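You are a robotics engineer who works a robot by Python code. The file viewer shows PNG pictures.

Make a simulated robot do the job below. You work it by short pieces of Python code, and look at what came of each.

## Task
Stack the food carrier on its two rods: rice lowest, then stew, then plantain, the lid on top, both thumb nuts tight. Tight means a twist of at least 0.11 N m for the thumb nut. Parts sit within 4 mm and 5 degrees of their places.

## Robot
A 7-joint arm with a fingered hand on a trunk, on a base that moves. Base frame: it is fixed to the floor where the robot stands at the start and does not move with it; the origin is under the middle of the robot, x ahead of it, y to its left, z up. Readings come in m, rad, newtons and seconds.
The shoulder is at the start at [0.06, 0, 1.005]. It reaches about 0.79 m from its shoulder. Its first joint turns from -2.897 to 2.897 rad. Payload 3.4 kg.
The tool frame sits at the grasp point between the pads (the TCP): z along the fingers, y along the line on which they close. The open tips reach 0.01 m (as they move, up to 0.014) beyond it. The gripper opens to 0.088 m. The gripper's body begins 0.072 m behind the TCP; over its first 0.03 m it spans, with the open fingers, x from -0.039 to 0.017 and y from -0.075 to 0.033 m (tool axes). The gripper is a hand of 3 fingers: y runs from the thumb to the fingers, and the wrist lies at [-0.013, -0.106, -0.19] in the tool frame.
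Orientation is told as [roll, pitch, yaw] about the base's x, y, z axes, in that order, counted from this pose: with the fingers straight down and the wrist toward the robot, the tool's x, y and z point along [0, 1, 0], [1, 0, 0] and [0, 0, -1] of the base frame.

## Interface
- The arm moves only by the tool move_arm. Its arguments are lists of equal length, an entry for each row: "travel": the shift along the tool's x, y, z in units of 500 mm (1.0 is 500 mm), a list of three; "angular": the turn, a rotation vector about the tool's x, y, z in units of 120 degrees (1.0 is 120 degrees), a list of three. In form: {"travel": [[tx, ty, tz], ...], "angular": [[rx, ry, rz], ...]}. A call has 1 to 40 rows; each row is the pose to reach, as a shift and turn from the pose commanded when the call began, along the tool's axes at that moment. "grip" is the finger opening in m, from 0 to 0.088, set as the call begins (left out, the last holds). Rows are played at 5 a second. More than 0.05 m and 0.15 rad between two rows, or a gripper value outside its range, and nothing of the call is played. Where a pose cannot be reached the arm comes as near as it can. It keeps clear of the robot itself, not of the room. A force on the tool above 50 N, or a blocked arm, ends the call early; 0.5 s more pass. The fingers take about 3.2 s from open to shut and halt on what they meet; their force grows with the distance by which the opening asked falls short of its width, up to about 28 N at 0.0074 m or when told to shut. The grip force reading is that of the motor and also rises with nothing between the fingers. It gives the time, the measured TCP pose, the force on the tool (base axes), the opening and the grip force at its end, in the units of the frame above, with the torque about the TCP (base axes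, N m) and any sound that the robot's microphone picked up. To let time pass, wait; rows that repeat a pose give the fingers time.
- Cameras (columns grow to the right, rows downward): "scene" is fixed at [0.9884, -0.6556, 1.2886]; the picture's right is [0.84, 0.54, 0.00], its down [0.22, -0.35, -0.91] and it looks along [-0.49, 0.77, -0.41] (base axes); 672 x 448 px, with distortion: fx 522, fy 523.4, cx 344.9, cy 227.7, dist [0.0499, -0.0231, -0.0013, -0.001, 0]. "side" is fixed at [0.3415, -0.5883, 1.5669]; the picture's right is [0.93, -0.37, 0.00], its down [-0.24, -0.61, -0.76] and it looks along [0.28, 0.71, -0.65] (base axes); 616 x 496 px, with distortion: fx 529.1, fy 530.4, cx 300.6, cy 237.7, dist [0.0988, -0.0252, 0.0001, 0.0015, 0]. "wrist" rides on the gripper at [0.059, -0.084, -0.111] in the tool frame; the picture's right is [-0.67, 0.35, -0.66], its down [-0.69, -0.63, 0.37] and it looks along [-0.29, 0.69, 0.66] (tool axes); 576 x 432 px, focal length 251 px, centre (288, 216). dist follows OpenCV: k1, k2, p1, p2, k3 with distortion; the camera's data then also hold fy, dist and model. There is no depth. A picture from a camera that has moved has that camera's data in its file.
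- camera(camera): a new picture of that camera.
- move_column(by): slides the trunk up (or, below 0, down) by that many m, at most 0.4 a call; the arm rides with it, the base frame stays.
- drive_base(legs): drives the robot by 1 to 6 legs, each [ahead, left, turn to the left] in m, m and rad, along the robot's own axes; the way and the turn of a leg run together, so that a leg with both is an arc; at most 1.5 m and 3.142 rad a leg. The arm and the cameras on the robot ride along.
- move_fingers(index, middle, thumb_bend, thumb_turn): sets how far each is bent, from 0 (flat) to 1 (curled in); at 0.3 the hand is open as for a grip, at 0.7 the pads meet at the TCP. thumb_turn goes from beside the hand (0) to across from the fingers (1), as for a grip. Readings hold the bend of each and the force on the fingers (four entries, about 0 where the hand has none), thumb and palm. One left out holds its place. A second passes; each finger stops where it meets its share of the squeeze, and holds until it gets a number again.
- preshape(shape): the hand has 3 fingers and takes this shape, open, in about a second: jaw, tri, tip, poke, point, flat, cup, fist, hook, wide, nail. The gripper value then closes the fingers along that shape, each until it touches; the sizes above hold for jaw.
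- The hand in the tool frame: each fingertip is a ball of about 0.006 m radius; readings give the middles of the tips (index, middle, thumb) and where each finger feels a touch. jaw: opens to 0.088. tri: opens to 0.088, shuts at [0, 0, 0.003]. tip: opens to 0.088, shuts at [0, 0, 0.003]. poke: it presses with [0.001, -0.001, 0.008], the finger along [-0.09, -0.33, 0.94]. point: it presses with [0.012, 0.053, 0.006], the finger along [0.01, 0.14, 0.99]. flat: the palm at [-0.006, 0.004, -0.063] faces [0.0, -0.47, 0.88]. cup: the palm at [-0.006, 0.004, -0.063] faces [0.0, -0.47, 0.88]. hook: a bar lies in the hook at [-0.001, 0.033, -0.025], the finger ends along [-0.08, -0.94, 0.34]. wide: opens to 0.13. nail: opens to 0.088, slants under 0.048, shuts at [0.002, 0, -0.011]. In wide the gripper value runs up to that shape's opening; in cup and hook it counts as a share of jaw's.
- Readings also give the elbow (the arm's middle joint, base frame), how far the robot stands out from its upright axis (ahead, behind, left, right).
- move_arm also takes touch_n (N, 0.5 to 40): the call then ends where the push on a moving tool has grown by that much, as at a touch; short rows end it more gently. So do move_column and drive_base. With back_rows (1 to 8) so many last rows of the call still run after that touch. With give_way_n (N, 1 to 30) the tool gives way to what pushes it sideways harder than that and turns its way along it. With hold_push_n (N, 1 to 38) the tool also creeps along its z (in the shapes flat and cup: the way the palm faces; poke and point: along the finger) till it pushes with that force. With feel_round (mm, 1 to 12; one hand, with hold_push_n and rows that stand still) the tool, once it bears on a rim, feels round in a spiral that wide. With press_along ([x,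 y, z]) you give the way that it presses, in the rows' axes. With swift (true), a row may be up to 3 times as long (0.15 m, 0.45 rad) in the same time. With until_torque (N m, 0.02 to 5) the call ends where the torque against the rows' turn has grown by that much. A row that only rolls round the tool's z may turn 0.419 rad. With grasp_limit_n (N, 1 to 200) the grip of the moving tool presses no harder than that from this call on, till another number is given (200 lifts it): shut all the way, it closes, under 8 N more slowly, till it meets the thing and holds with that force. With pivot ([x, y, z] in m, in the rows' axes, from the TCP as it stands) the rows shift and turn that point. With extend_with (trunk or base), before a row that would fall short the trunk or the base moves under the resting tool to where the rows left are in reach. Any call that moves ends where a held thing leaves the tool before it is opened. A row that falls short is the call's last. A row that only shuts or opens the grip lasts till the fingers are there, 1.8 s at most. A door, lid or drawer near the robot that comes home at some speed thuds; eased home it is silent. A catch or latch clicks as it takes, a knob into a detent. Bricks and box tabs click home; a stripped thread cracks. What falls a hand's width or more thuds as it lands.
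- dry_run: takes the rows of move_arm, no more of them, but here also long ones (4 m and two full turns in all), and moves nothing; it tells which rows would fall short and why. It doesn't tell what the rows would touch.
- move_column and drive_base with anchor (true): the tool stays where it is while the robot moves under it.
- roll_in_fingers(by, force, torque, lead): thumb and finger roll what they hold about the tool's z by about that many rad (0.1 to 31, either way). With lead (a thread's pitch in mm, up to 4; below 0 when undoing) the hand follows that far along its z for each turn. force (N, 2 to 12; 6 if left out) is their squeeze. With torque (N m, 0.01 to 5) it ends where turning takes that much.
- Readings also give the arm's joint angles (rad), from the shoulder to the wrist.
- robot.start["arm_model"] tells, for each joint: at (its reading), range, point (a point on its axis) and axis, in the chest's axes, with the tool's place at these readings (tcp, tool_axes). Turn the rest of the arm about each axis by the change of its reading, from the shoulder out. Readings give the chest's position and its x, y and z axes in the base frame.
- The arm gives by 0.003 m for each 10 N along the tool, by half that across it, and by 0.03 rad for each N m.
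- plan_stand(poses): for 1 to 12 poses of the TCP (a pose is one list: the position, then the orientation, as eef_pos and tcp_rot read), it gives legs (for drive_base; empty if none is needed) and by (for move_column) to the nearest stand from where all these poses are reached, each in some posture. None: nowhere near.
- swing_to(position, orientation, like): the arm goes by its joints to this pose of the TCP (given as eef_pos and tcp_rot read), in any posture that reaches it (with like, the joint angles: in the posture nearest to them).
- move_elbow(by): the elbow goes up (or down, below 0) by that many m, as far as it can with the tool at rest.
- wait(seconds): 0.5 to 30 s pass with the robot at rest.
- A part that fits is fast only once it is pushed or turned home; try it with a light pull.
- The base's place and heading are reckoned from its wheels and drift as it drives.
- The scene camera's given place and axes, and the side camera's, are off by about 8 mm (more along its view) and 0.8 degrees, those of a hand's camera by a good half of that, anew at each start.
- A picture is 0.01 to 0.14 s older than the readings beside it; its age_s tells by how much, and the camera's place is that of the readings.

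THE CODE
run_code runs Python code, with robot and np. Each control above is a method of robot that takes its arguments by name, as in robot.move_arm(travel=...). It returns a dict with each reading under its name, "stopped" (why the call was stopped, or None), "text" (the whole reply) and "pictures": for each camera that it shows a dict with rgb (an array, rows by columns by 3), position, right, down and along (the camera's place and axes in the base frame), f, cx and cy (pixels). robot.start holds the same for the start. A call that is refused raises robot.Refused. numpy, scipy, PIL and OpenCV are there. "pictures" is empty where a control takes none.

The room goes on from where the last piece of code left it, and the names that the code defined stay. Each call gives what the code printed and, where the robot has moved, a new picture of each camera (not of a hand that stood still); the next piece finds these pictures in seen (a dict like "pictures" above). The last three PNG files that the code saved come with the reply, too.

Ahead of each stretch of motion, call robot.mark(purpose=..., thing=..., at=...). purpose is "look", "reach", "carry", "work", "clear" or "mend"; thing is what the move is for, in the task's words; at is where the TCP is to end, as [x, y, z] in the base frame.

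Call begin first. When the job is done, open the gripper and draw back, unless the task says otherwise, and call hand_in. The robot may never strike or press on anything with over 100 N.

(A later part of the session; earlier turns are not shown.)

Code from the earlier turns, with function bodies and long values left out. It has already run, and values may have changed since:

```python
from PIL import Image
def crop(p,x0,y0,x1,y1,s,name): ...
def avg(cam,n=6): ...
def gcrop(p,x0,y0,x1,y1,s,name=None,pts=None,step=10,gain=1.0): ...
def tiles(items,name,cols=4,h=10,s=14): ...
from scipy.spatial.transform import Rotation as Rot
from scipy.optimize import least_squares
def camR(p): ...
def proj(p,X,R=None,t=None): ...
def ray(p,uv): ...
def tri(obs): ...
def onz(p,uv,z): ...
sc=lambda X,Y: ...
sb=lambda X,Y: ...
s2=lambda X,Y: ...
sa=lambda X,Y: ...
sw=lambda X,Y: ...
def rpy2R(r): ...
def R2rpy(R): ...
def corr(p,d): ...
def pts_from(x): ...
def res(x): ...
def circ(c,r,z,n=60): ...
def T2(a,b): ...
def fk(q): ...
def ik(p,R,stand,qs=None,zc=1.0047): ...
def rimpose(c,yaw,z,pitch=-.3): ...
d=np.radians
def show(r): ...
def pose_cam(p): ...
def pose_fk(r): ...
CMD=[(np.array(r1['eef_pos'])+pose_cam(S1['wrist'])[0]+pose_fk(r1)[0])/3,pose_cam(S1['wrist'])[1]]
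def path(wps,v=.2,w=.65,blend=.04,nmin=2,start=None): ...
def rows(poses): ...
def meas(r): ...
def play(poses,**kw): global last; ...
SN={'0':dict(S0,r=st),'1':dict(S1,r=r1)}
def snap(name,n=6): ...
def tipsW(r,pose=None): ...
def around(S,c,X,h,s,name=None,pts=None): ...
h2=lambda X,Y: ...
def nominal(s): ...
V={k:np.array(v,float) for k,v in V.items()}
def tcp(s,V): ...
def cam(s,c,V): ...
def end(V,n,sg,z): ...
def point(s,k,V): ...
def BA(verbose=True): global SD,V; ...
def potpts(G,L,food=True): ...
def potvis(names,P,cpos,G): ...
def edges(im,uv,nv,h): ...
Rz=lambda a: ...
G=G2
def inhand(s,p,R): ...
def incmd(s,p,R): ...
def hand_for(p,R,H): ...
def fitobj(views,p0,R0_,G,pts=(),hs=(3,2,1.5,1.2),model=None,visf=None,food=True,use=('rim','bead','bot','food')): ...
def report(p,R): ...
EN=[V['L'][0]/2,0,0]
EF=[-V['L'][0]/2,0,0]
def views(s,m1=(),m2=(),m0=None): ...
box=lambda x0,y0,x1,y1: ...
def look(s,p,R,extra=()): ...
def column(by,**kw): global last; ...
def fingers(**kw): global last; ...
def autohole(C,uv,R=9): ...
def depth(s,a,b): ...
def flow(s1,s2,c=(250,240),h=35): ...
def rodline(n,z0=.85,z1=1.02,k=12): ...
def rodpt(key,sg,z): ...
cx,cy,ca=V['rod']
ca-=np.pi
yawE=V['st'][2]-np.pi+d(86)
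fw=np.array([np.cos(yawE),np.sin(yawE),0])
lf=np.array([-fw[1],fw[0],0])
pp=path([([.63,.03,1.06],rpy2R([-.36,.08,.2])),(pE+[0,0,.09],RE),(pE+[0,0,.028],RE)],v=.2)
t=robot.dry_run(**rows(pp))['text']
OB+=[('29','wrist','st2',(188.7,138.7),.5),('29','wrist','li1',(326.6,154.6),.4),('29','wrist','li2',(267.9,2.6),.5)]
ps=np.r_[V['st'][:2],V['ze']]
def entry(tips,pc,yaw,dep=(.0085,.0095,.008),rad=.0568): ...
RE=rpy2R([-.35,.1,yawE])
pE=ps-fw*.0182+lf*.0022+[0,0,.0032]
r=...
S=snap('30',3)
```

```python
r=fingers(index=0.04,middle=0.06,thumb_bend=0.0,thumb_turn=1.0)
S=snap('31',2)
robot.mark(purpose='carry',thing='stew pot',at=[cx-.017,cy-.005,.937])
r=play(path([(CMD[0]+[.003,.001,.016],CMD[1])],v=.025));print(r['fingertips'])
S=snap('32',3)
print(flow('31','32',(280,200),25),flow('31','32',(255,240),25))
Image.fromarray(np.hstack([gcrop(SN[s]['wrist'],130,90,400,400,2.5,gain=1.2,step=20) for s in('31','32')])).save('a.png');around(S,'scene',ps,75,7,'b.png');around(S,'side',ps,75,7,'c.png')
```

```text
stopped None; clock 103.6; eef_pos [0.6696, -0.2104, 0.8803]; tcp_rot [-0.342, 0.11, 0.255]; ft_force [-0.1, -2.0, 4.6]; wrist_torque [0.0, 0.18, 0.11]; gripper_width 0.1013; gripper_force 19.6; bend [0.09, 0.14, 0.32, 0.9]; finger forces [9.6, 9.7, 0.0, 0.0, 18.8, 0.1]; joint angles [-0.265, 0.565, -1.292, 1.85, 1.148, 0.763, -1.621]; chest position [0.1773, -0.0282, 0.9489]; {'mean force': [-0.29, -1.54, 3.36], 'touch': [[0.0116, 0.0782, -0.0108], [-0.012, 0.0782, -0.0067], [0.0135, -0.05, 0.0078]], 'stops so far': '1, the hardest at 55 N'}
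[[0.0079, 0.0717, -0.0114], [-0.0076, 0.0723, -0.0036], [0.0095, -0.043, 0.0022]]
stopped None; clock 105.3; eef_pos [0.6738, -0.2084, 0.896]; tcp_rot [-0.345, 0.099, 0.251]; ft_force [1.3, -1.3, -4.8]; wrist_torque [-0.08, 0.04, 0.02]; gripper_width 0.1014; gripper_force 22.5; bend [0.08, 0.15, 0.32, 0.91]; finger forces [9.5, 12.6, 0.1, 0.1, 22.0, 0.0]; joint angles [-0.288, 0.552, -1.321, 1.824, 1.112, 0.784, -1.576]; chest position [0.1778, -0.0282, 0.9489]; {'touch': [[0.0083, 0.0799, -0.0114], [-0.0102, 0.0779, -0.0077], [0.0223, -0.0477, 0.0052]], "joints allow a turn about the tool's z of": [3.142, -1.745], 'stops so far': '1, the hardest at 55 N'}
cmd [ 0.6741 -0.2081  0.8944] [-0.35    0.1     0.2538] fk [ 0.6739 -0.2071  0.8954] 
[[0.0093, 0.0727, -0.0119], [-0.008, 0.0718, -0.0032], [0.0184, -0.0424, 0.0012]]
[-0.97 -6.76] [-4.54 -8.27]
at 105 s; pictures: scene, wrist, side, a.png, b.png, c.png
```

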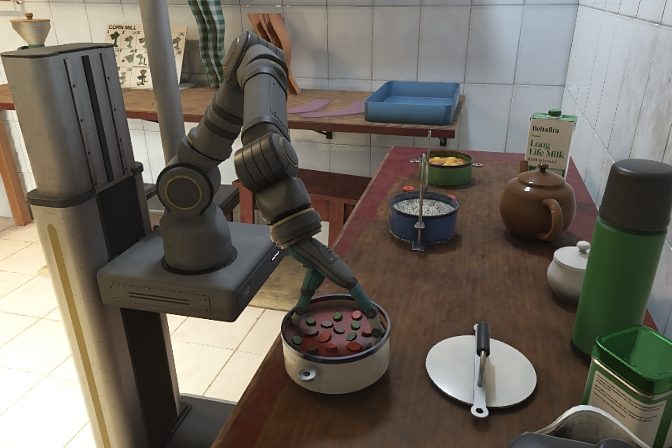

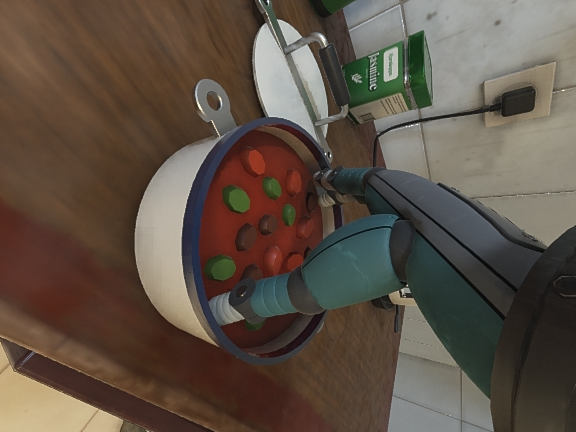

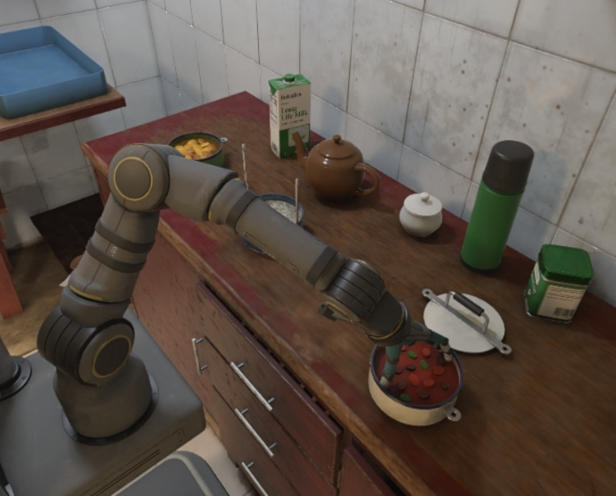

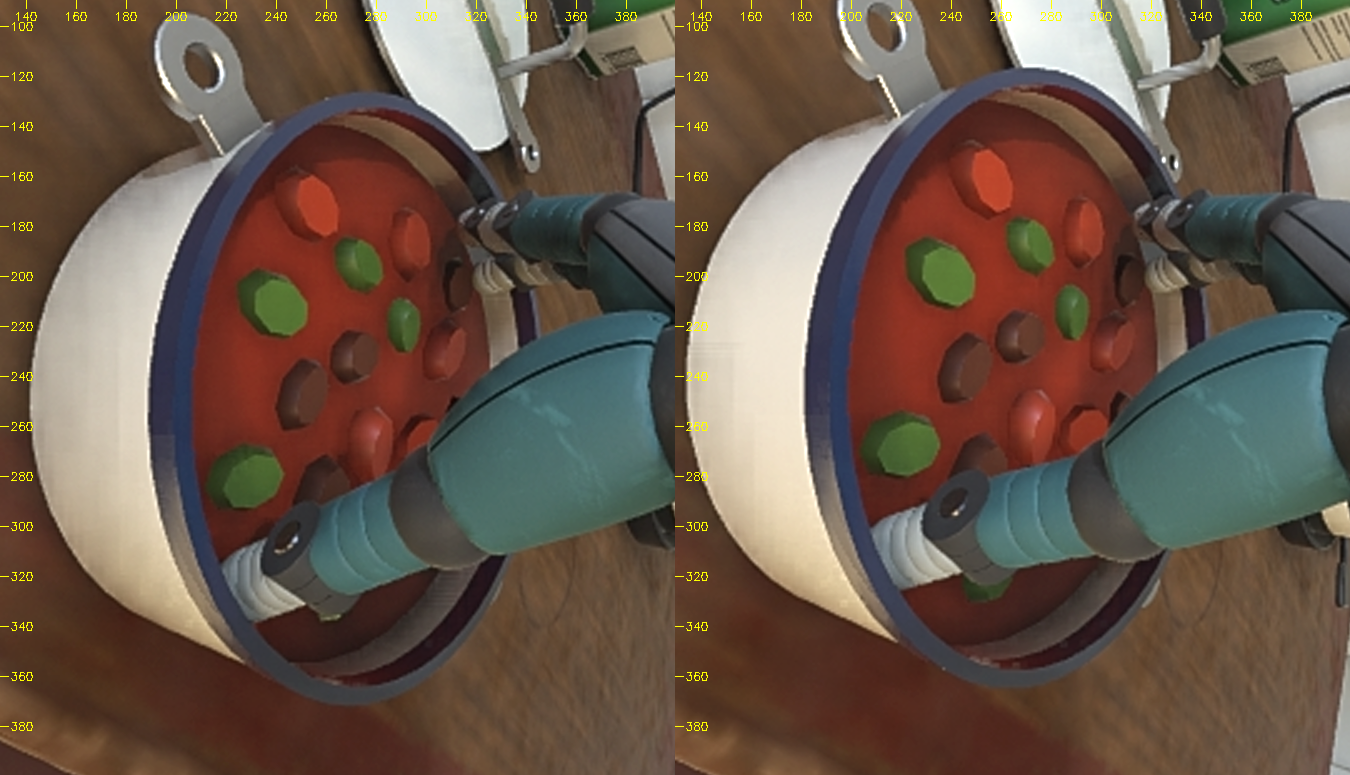

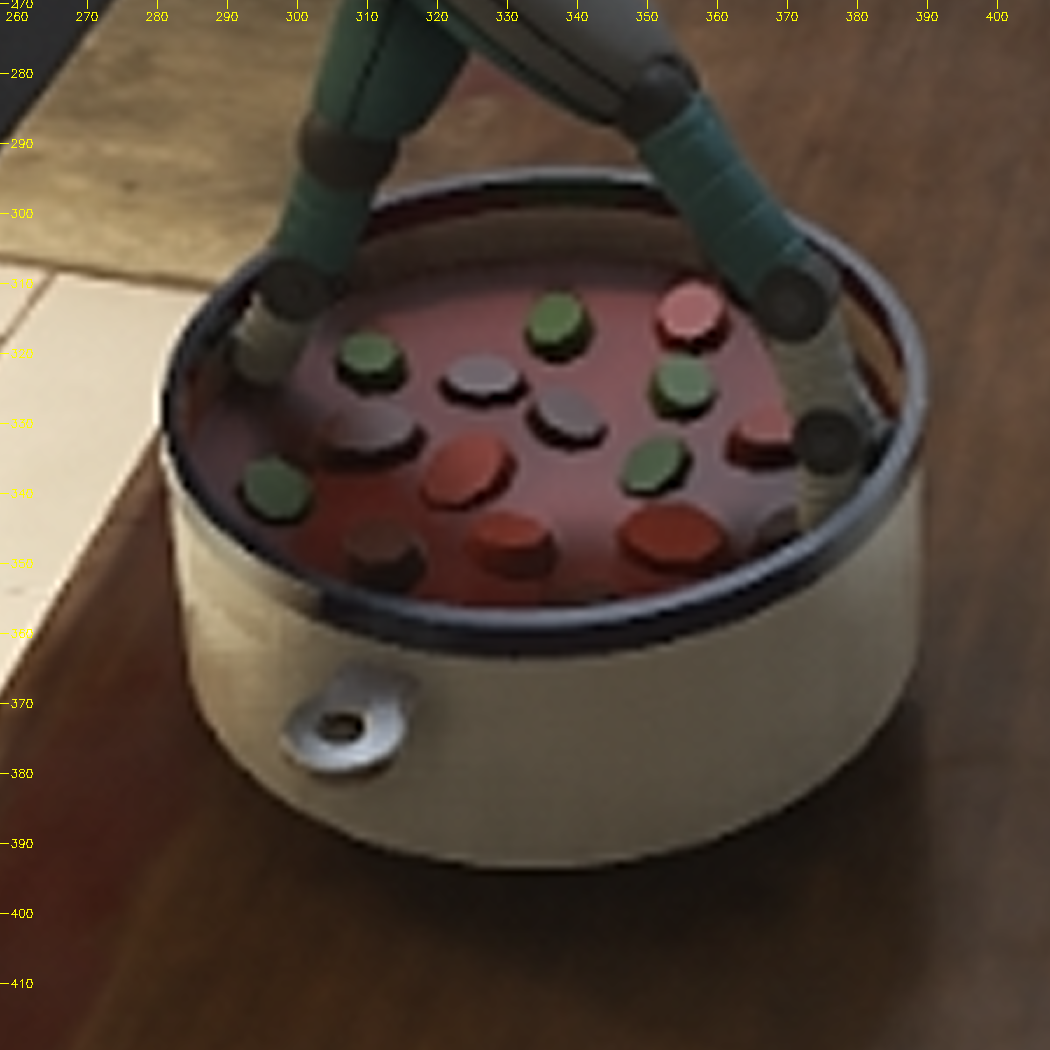

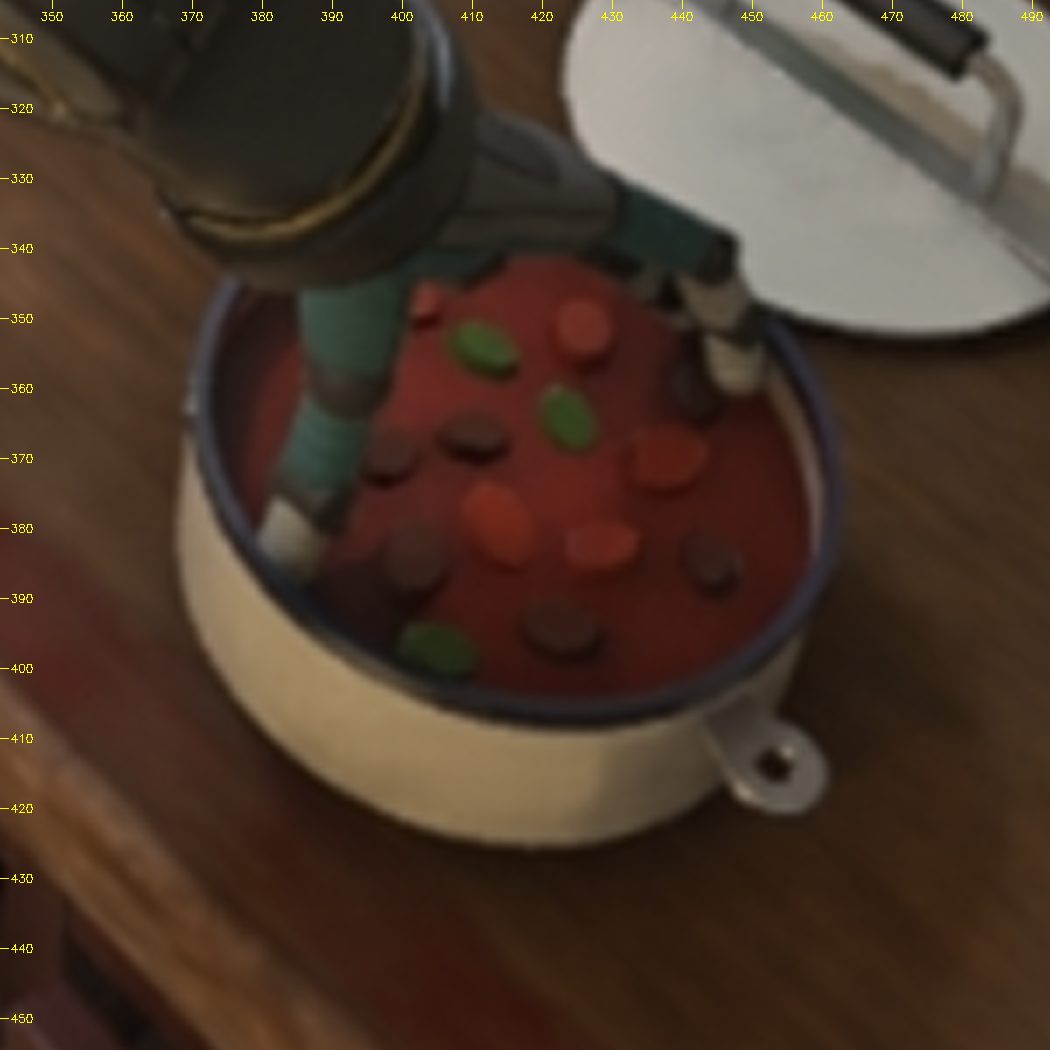

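```python
r=robot.wait(seconds=1.0);show(r);last=r;print(r['fingertips']);S=snap('33',3)
print(flow('32','33',(280,195),25),flow('32','33',(250,225),25))
HW6=np.array([(372,163),(340,163),(310,174),(310,192),(316,212),(350,214),(300,264),(285,270),(238,274),(208,298),(208,326),(260,322),(300,320),(345,312),(405,295),(470,400),(490,432),(576,432),(576,220)],np.int32)
a,b,ov=fitobj(views('33',[box(288,280,312,326),box(352,280,386,350)],[box(375,320,450,350),box(375,340,400,390),box(430,330,455,362)],[HW6]),ps+[-.001,.008,.018],Rz(V['st'][2]-np.pi-d(11)),dict(G,zf=-.005),hs=(6,4,3,2,1.5,1.2),pts=[(0,EF,(214,100.5),1),(1,EN,(306.3,373.4),3),(2,EN,(453.4,414),3)])
depth('33',a,b)
gcrop(S['wrist'],110,60,400,380,3.5,'a.png',gain=1.2,step=20,pts=ov[0])
```

```text
stopped None; clock 106.3; eef_pos [0.6738, -0.2086, 0.8959]; tcp_rot [-0.345, 0.099, 0.251]; ft_force [0.6, 0.9, -3.8]; wrist_torque [-0.08, 0.07, 0.01]; gripper_width 0.1014; gripper_force 21.7; bend [0.08, 0.14, 0.32, 0.91]; finger forces [9.8, 12.5, 0.0, 0.1, 22.0, 0.0]; joint angles [-0.288, 0.552, -1.321, 1.824, 1.112, 0.784, -1.576]; chest position [0.1778, -0.0282, 0.9489]; {'mean force': [-0.22, -0.14, -4.53], 'touch': [[0.0091, 0.0799, -0.0112], [-0.0105, 0.0774, -0.0074], [0.0232, -0.0475, 0.0051]], 'stops so far': '1, the hardest at 55 N'}
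[[0.0093, 0.0727, -0.0119], [-0.008, 0.0718, -0.0032], [0.0184, -0.0424, 0.0012]]
[ 0.07 -0.11] [ 0.23 -0.3 ]
n [86, 130, 103] med 0.2 p [ 0.6865 -0.1962  0.8889] rpy deg [  0.21   0.66 -80.77] pt res [[0.02, 1.44], [0.18, -0.26], [-0.29, 0.06]]
in hand [0.0095 0.0162 0.0022] [  4.127   20.7923 -95.4462] tip depth [np.float64(5.1), np.float64(7.2), np.float64(8.4)] touch depth [np.float64(6.5), np.float64(3.0), np.float64(13.2)]
at 106 s; pictures: scene, wrist, side, a.png
```

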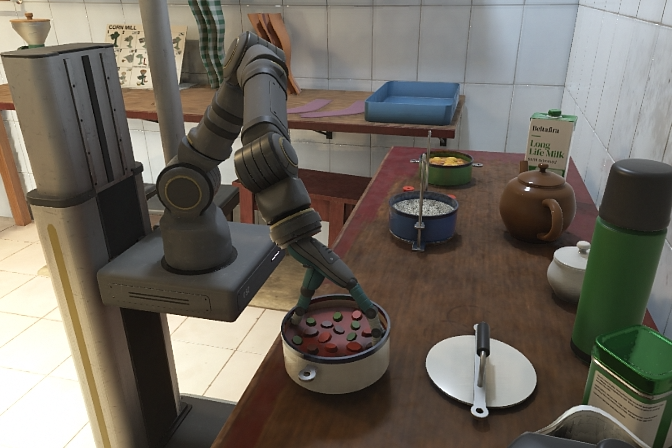

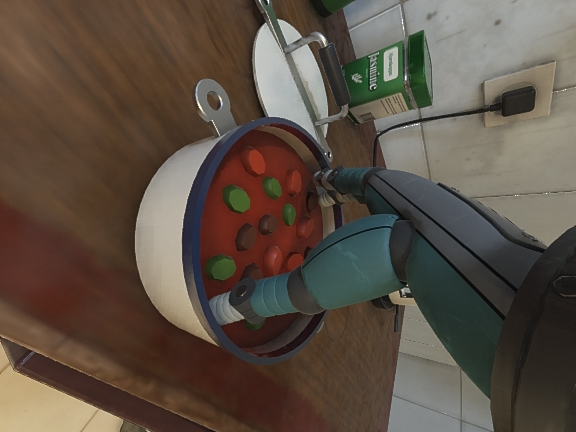

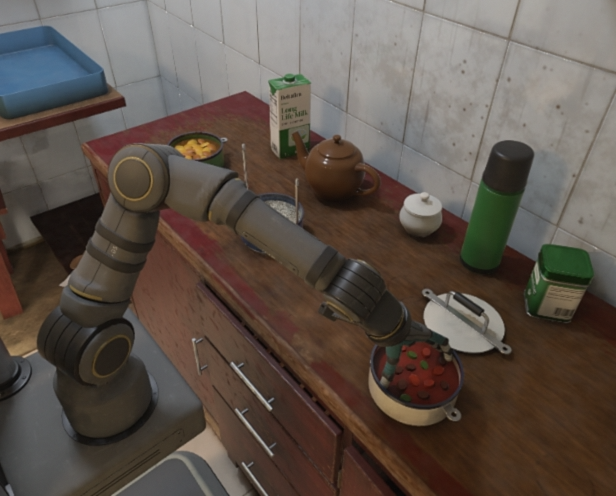

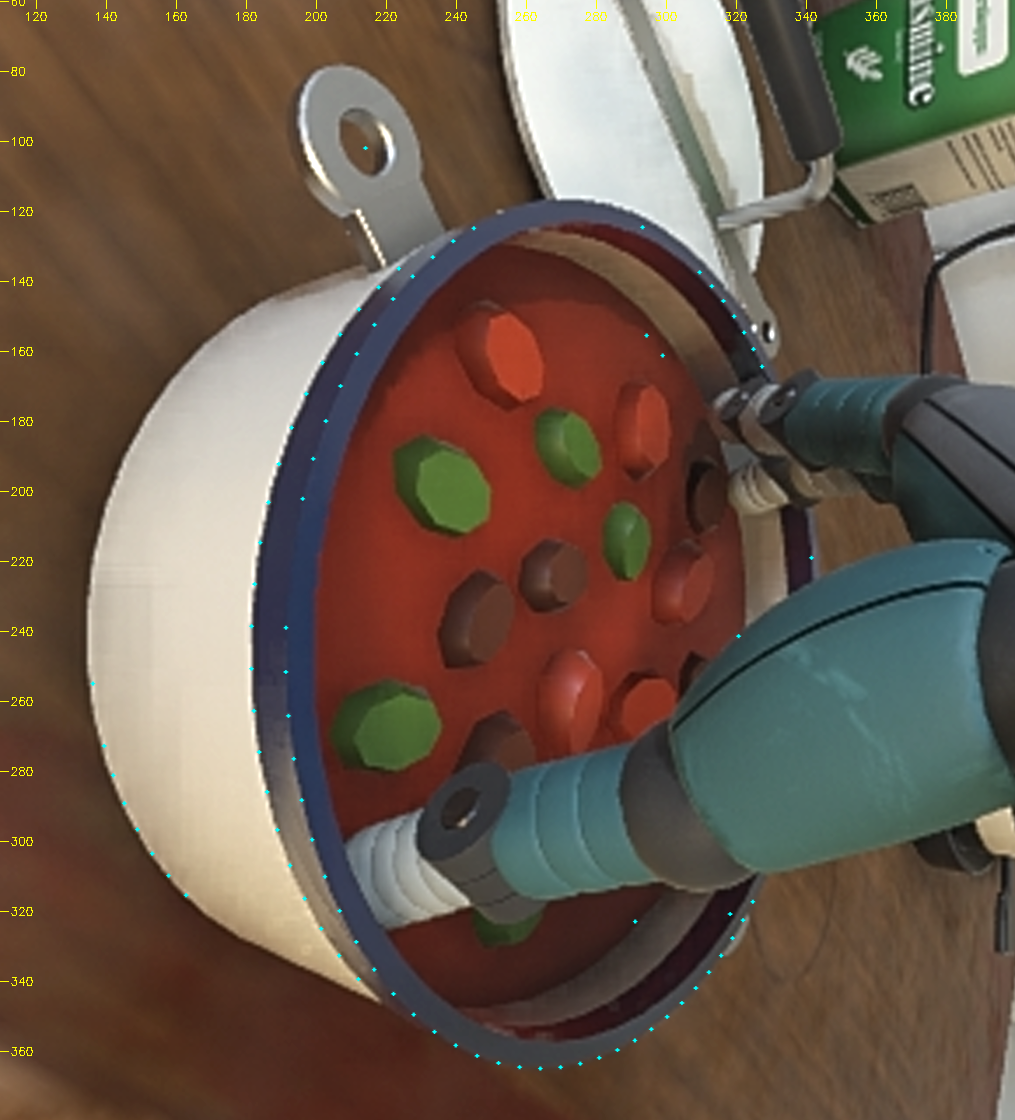

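```python
H=incmd('33',a,b);a0=Rot.from_matrix(b).as_euler('xyz')[2];GS=dict(G,zf=-.005)
cx,cy,ca=V['rod'];ca-=np.pi
robot.mark(purpose='carry',thing='stew pot',at=hand_for([cx,cy,.934],Rz(ca),H)[0].tolist())
pp=path([hand_for([.69,-.175,.945],Rz(a0),H),hand_for([.665,.04,1.085],Rz((a0+ca)/2),H),hand_for([cx,cy,1.085],Rz(ca),H),hand_for([cx,cy,1.033],Rz(ca),H)],v=.105,w=.3,blend=.022)
t=robot.dry_run(**rows(pp+[hand_for([cx,cy,z],Rz(ca),H) for z in(1.0,.97,.934)]))['text'];print(len(pp),t)
if t.startswith('every row'):
    r=play(pp);S=snap('34',5);print(r['fingertips'])
    print(flow('33','34',(280,195),25),flow('33','34',(250,225),25))
    look('34',np.array([cx,cy,1.033]),Rz(ca))
    gcrop(S['wrist'],60,60,400,380,3.3,'b.png',gain=1.2,step=20,pts=np.vstack([ov[0],proj(cam('34','wrist',V),rodline('F',V['zb'][0],V['zt'][0],24))]))
```

```text
31 every row is in reach
fingertips at the last pose, as now bent (base frame): [[0.657, 0.28, 0.942], [0.663, 0.264, 0.94], [0.55, 0.234, 0.937]]
stopped None; clock 113.5; eef_pos [0.5966, 0.2378, 1.0406]; tcp_rot [-0.357, 0.1, 0.441]; ft_force [-0.6, 0.0, -5.0]; wrist_torque [-0.06, 0.07, 0.01]; gripper_width 0.1015; gripper_force 22.4; bend [0.08, 0.14, 0.32, 0.91]; finger forces [10.0, 12.2, 0.0, 0.0, 22.1, 0.0]; joint angles [-1.475, 1.038, -2.011, 1.506, 0.96, 1.349, -0.538]; chest position [0.178, -0.0283, 0.9478]; {'touch': [[0.009, 0.0799, -0.0107], [-0.0111, 0.0774, -0.0074], [0.0228, -0.0485, 0.0059]], "joints allow a turn about the tool's z of": [1.571, -1.571], 'stops so far': '1, the hardest at 55 N'}
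cmd [0.5952 0.2377 1.0387] [-0.3613  0.1047  0.4444] fk [0.5965 0.2381 1.0412] 
[[0.0093, 0.0727, -0.0119], [-0.008, 0.0718, -0.0032], [0.0187, -0.0424, 0.0014]]
[-0.08 -0.21] [-0.32 -0.75]
eyelet 0 [209.8 102.9]
eyelet 1 [424.  146.8]
eyelet 2 [296.7 172.9]
rodF_top 0 [194.5 110. ]
rodN_top 1 [423.6 153.8]
rodN_top 2 [296.7 178.6]
at 113 s; pictures: scene, wrist, side, a.png, b.png
```

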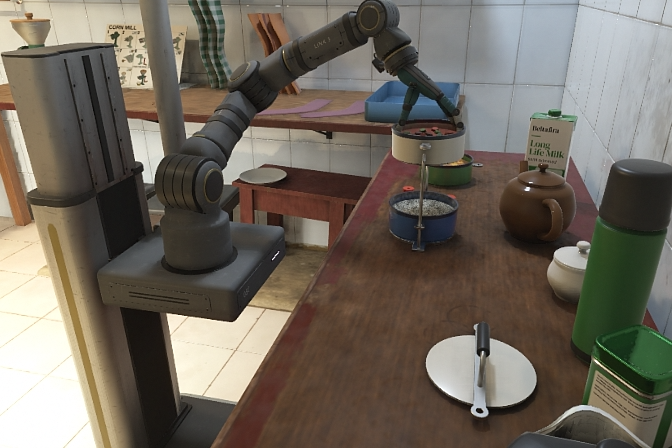

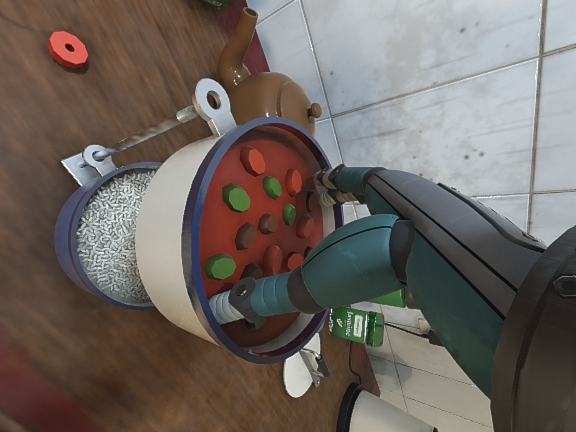

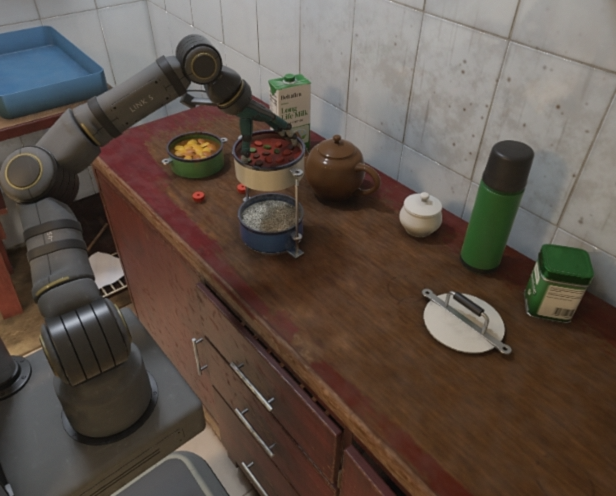

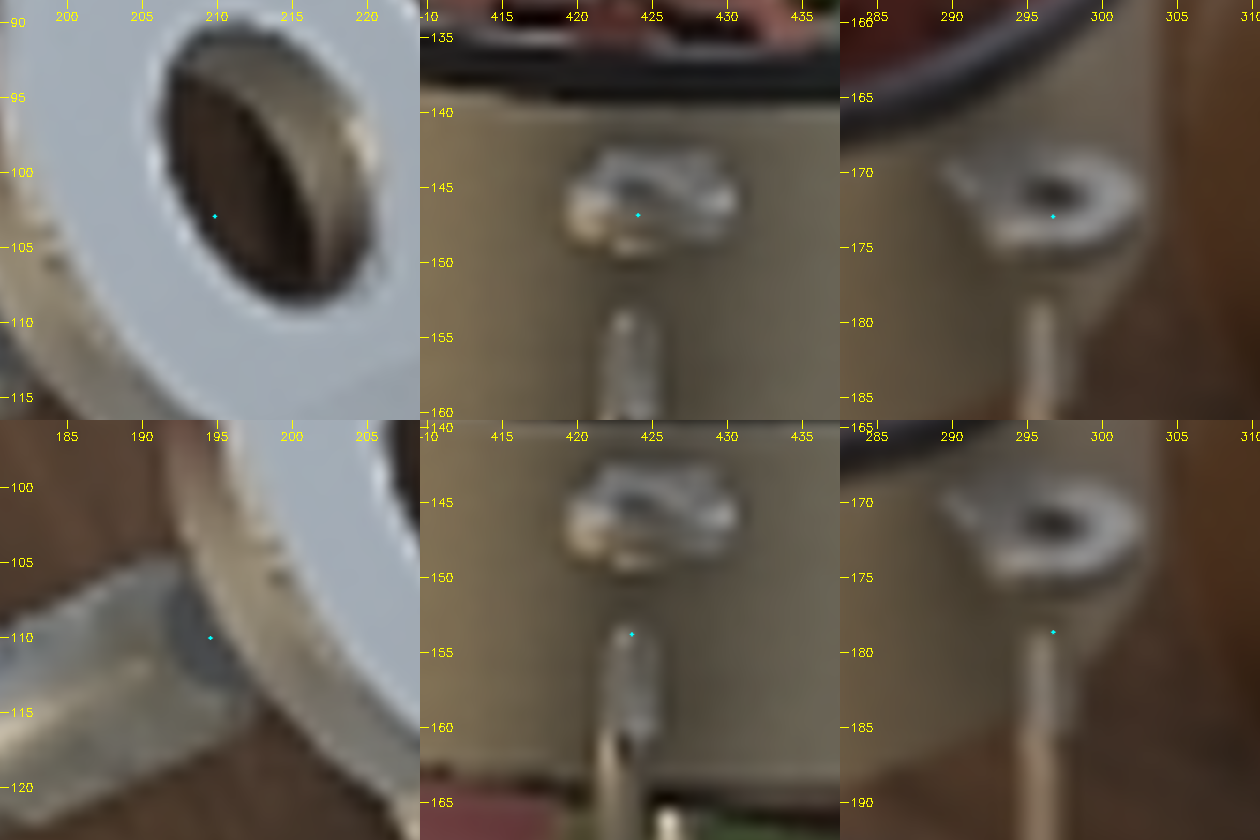

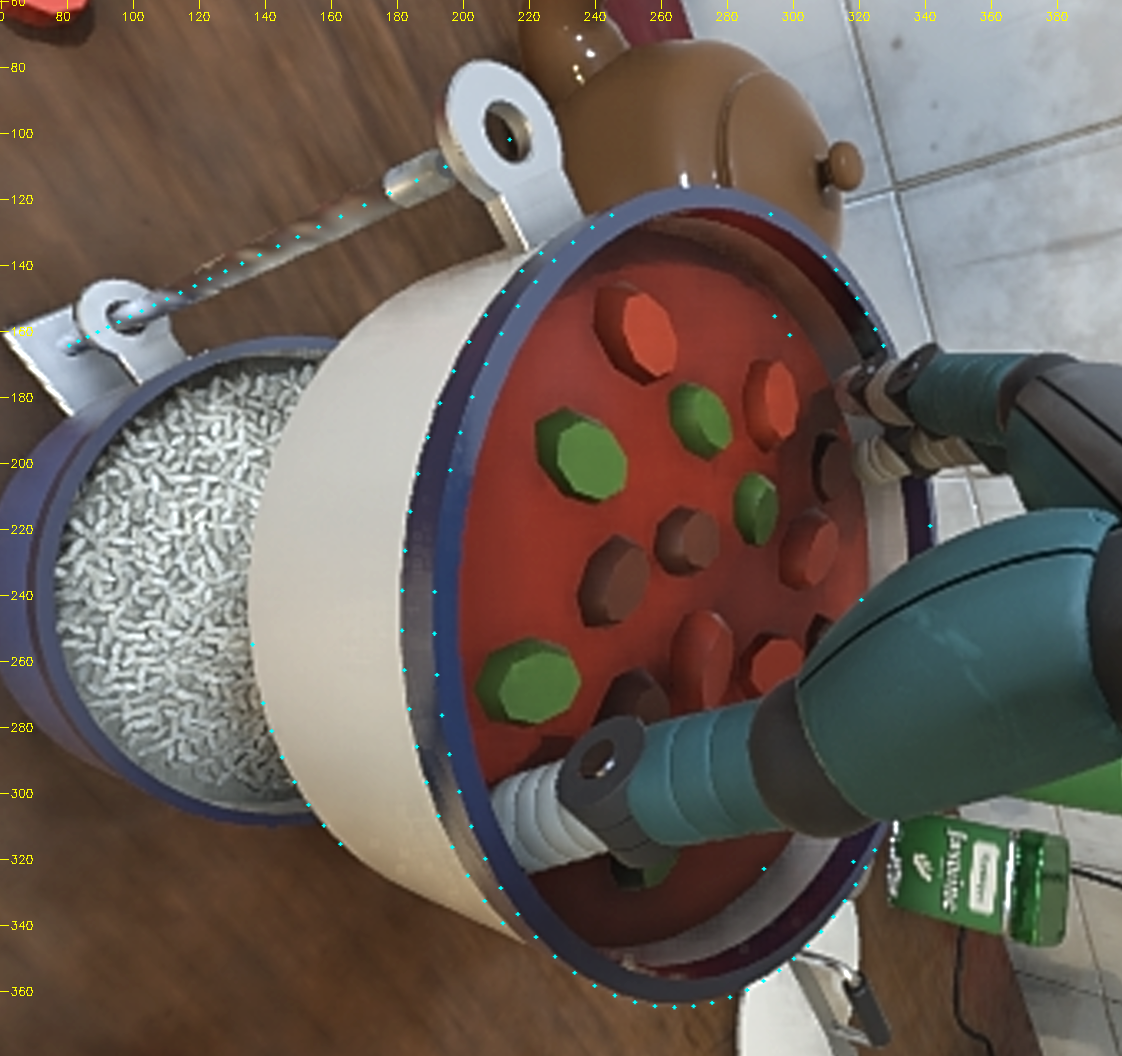

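```python
OB+=[('34','wrist','rodF_top',(194.7,109.7),.4),('34','wrist','rodF_bot',(80.3,164.2),.7),('34','scene','rodN_top',(423.7,153.9),.3)]
BA(False);print(V['rod'],V['T34']);cx,cy,ca=V['rod'];ca-=np.pi
EN=[V['L'][0]/2,0,0];EF=[-V['L'][0]/2,0,0]
a,b,ov=fitobj(views('34',[box(394,90,412,130),box(440,90,462,132),box(417,150,428,250)],[box(234,110,254,155),box(268,110,303,148),box(293,180,301,260)],[HW6]),[cx+.001,cy+.001,1.035],Rz(ca),GS,hs=(4,3,2,1.5,1.2),pts=[(0,EF,(213.5,99.6),4),(1,EN,(425.0,145.3),4),(2,EN,(297.0,171.4),4)])
depth('34',a,b);report(a,b)
H=incmd('34',a,b)
pp=path([hand_for([cx,cy,1.028],Rz(ca),H),hand_for([cx,cy,1.0155],Rz(ca),H)],v=.014,blend=.001)
r=play(pp);S=snap('35',6);print(flow('34','35',(280,195),25),flow('34','35',(250,225),25))
look('35',np.array([cx,cy,1.0155]),Rz(ca))
```

```text
chi2 65.37555329445459 304
[0.6052 0.2518 1.9238] [-0.     -0.0001 -0.0001 -0.     -0.0001  0.    ]
n [99, 132, 119] med 0.23 p [0.6058 0.2525 1.0358] rpy deg [  0.65  -0.04 -69.41] pt res [[0.05, -0.04], [-0.01, -0.06], [0.16, -0.16]]
in hand [0.0099 0.0157 0.0006] [  4.6781  20.7929 -94.9769] tip depth [np.float64(7.0), np.float64(9.0), np.float64(9.7)] touch depth [np.float64(8.8), np.float64(4.7), np.float64(14.7)]
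N eyelet - rod tip mm [ 1.17  0.93 15.34]
F eyelet - rod tip mm [ 0.19  0.57 15.23]
stopped None; clock 115.6; eef_pos [0.5934, 0.2361, 1.0213]; tcp_rot [-0.362, 0.113, 0.439]; ft_force [-0.2, 0.7, -4.3]; wrist_torque [-0.07, 0.08, 0.04]; gripper_width 0.1015; gripper_force 22.0; bend [0.08, 0.14, 0.32, 0.91]; finger forces [10.0, 12.3, 0.1, 0.0, 22.1, 0.0]; joint angles [-1.503, 1.063, -1.99, 1.576, 0.967, 1.307, -0.552]; chest position [0.178, -0.0282, 0.9478]; {'touch': [[0.0092, 0.0803, -0.0123], [-0.01, 0.0778, -0.007], [0.0231, -0.0477, 0.005]], "joints allow a turn about the tool's z of": [1.745, -1.571], 'stops so far': '1, the hardest at 55 N'}
cmd [0.5945 0.237  1.0185] [-0.3596  0.1158  0.4383] fk [0.5955 0.2361 1.0203] 
[ 0.01 -0.28] [ 0.14 -0.17]
eyelet 0 [216.8  95.8]
eyelet 1 [423.5 156.6]
eyelet 2 [296.7 180.9]
rodF_top 0 [223.7  92.5]
rodN_top 1 [423.7 153.8]
rodN_top 2 [296.7 178.6]
at 116 s; pictures: scene, wrist, side, a.png
```

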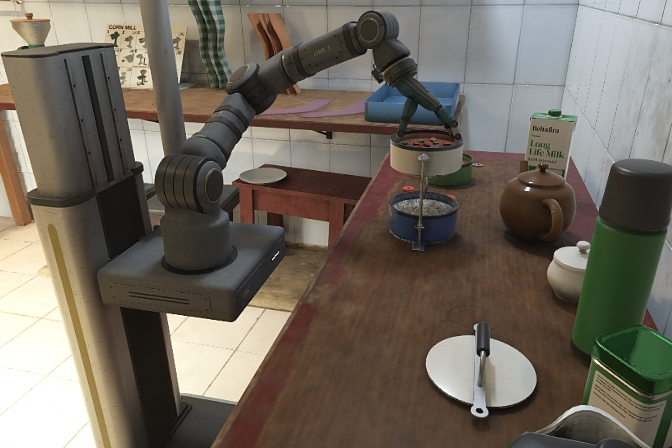

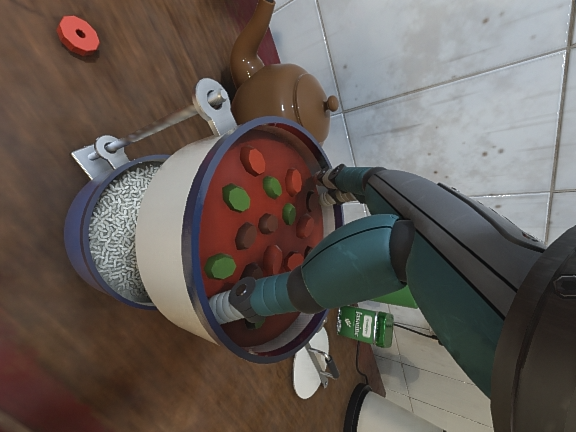

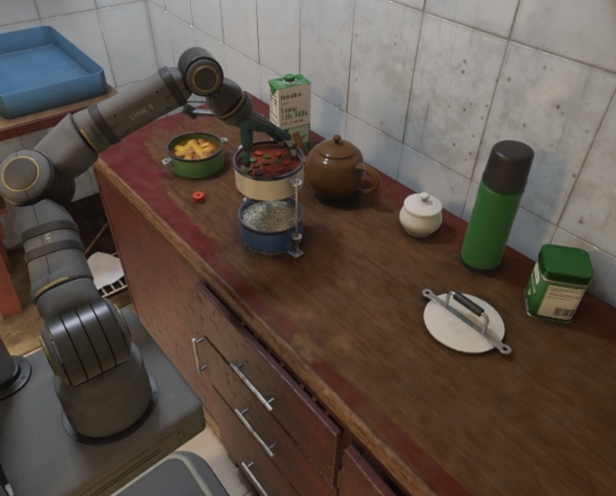

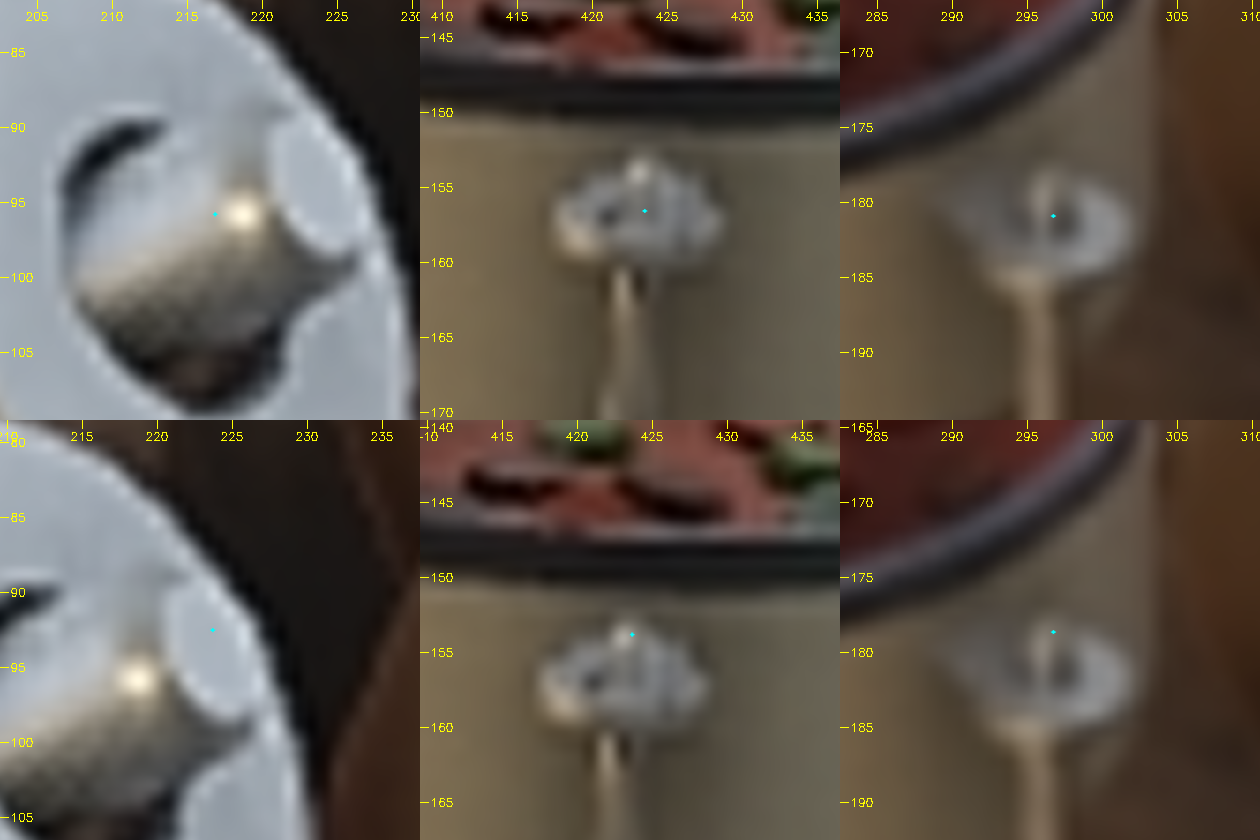

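```python
OB+=[('35','wrist','rodF_top',(223.5,93.8),.3)]
BA(False);print(V['rod'],V['T35']);cx,cy,ca=V['rod'];ca-=np.pi
a,b,ov=fitobj(views('35',[box(394,100,412,141),box(440,100,462,143),box(417,150,429,250)],[box(234,120,256,164),box(268,120,303,156),box(290,176,303,260)],[HW6]),[cx,cy,1.0155],Rz(ca),GS,hs=(3,2,1.5,1.2),pts=[(0,EF,(213.8,99.4),5),(1,EN,(423.05,156.6),5),(2,EN,(296.5,181.2),5)])
depth('35',a,b);report(a,b)
H=incmd('35',a,b)
Rl=Rz(ca-Rot.from_matrix(b).as_euler('xyz')[2])@b
pp=[hand_for([cx,cy,z],Rl,H) for z in(1.0155,1.0145,1.013,1.0115,1.010,1.0085,1.0075,1.0075,1.0075,1.0075)]
r=play(pp);S=snap('36',5);print(flow('35','36',(280,195),25),flow('35','36',(250,225),25),flow('35','36',(215,125),14))
look('36',np.array([cx,cy,1.0075]),Rz(ca))
```

```text
chi2 66.0107784821851 312
[0.6052 0.2517 1.9241] [ 0.      0.0004  0.0002  0.      0.     -0.    ]
n [105, 127, 110] med 0.2 p [0.6042 0.2508 1.0151] rpy deg [  0.15  -0.23 -69.43] pt res [[0.01, -0.05], [-0.01, 0.05], [0.11, -0.01]]
in hand [0.01   0.016  0.0007] [  4.7915  20.8906 -94.9413] tip depth [np.float64(6.7), np.float64(9.0), np.float64(10.3)] touch depth [np.float64(7.4), np.float64(5.4), np.float64(13.8)]
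N eyelet - rod tip mm [-0.54 -0.69 -5.04]
F eyelet - rod tip mm [-1.44 -1.03 -5.72]
stopped None; clock 117.7; eef_pos [0.5961, 0.2381, 1.0139]; tcp_rot [-0.352, 0.116, 0.431]; ft_force [-0.1, 0.0, -3.4]; wrist_torque [-0.01, 0.06, 0.0]; gripper_width 0.1016; gripper_force 22.3; bend [0.08, 0.14, 0.32, 0.91]; finger forces [11.2, 11.3, 0.0, 0.1, 22.0, 0.0]; joint angles [-1.501, 1.07, -1.976, 1.587, 0.974, 1.299, -0.541]; chest position [0.178, -0.0283, 0.9478]; {'mean force': [-0.32, -0.45, -3.9], 'touch': [[0.0091, 0.0789, -0.0114], [-0.0115, 0.0777, -0.0065], [0.024, -0.0479, 0.005]], "joints allow a turn about the tool's z of": [1.745, -1.571], 'stops so far': '1, the hardest at 55 N'}
cmd [0.5954 0.2379 1.0109] [-0.3596  0.1158  0.4326] fk [0.5963 0.2371 1.0127] 
[ 0.44 -0.38] [ 0.29 -0.53] [ 3.66 -3.15]
eyelet 0 [212.3 100.7]
eyelet 1 [423.2 160.9]
eyelet 2 [296.7 184.5]
rodF_top 0 [230.4  92. ]
rodN_top 1 [423.6 153.8]
rodN_top 2 [296.7 178.7]
at 118 s; pictures: scene, wrist, side, a.png
```

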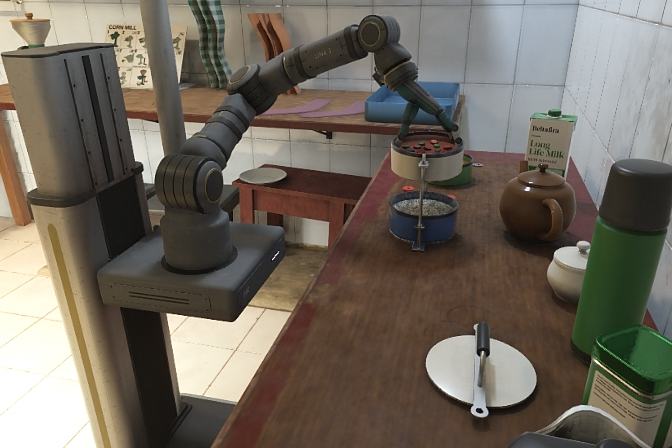

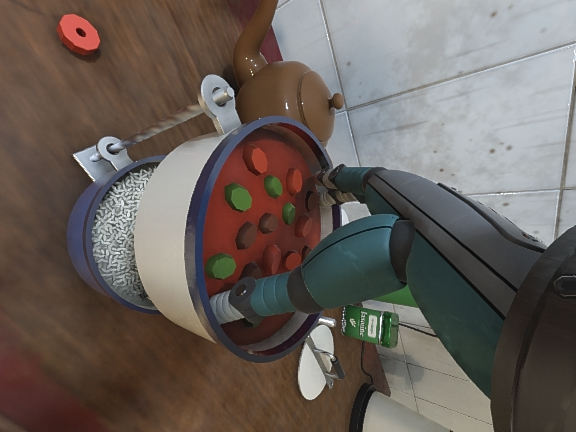

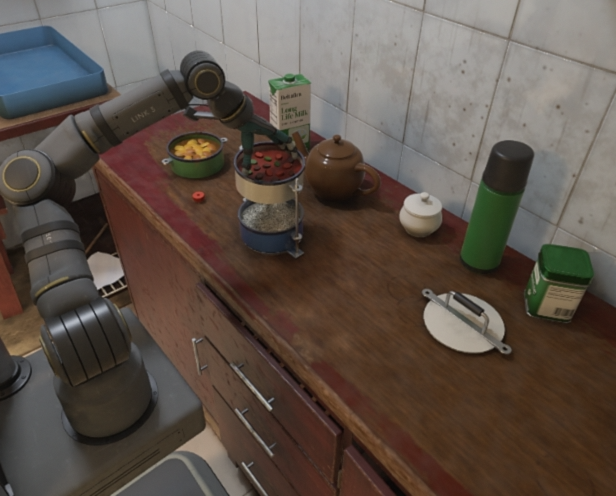

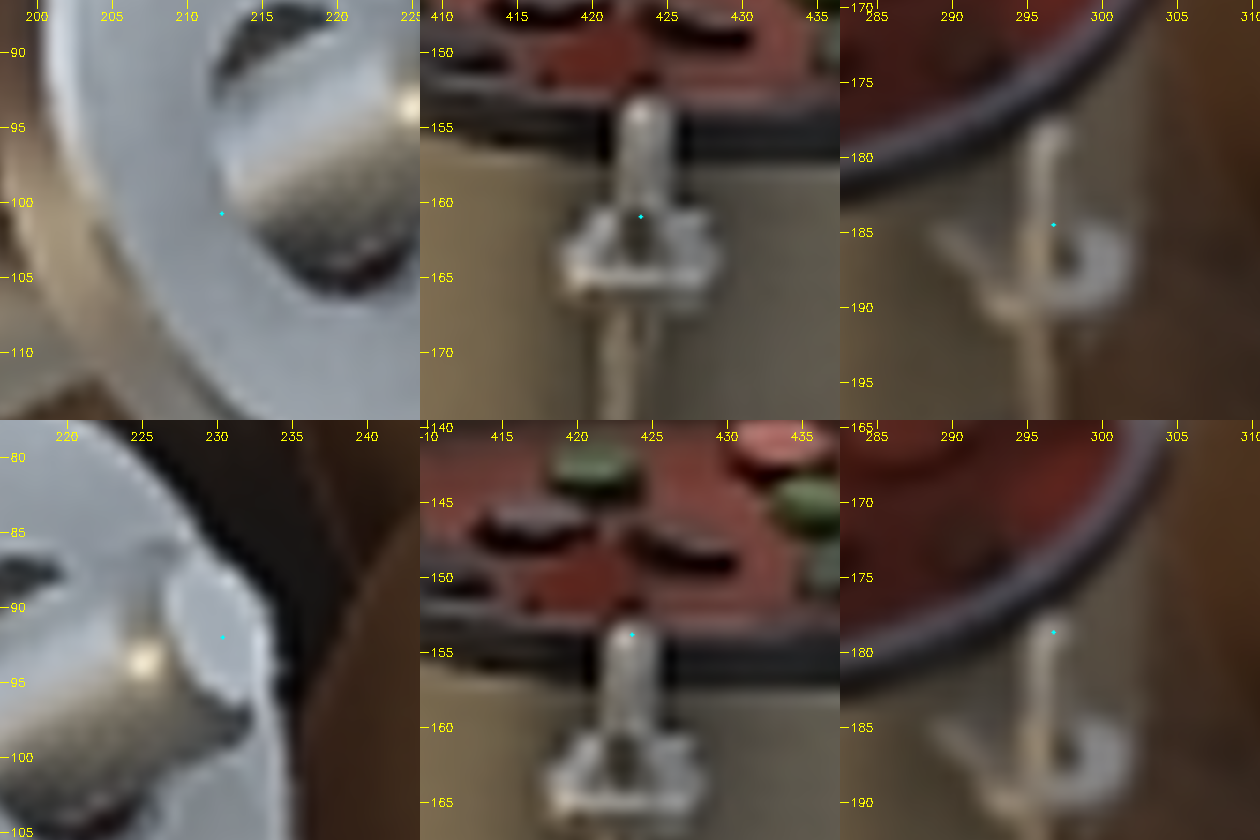

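```python
OB+=[('36','wrist','rodF_top',(230.2,92.0),.3)]
BA(False);print(V['rod'],V['T36'],V['L']);cx,cy,ca=V['rod'];ca-=np.pi
vs=views('36',[box(394,100,412,143),box(440,100,462,146),box(417,150,429,250)],[box(234,120,256,166),box(268,120,303,158),box(290,176,303,260)],[HW6,[(210,92),(232,80),(240,98),(222,108),(212,102)]])
a,b,ov=fitobj(vs,[cx,cy,1.0075],Rz(ca)@Rot.from_euler('y',3.3,degrees=True).as_matrix(),GS,hs=(3,2,1.5,1.2),pts=[(0,EF,(219.0,96.3),3),(1,EN,(423.2,163.2),5),(2,EN,(296.6,187.0),5)])
depth('36',a,b);report(a,b)
def eyeview(s,a,b,name,c=(215,97)):
    C=cam(s,'wrist',V);e=a+b@np.array(EF);t=np.linspace(0,2*np.pi,28,endpoint=False);ring=lambda r:np.stack([r*np.cos(t),r*np.sin(t),0*t],1)
    P=np.vstack([e+ring(.004)@b.T,e+ring(.0098)@b.T,end(V,'rod',1,e[2])+ring(.003)[::2],rodline('F',.96,V['zt'][0],12)])
    return gcrop(C,c[0]-40,c[1]-30,c[0]+30,c[1]+35,14,name,pts=proj(C,P),step=5)
eyeview('36',a,b,'a.png')
```

```text
chi2 66.02036494549252 320
[0.6051 0.2517 1.9242] [ 0. -0.  0.  0.  0. -0.] [0.1663]
n [98, 120, 105] med 0.21 p [0.6054 0.2523 1.0073] rpy deg [ -0.4    3.36 -69.98] pt res [[0.22, 0.11], [-0.01, 0.39], [-0.02, -0.47]]
in hand [0.0103 0.016  0.001 ] [  4.6664  24.0077 -94.6793] tip depth [np.float64(6.5), np.float64(7.7), np.float64(10.4)] touch depth [np.float64(7.9), np.float64(4.0), np.float64(14.2)]
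N eyelet - rod tip mm [ -0.07   0.67 -18.04]
F eyelet - rod tip mm [ 0.65  0.63 -8.28]
at 118 s; pictures: a.png
```

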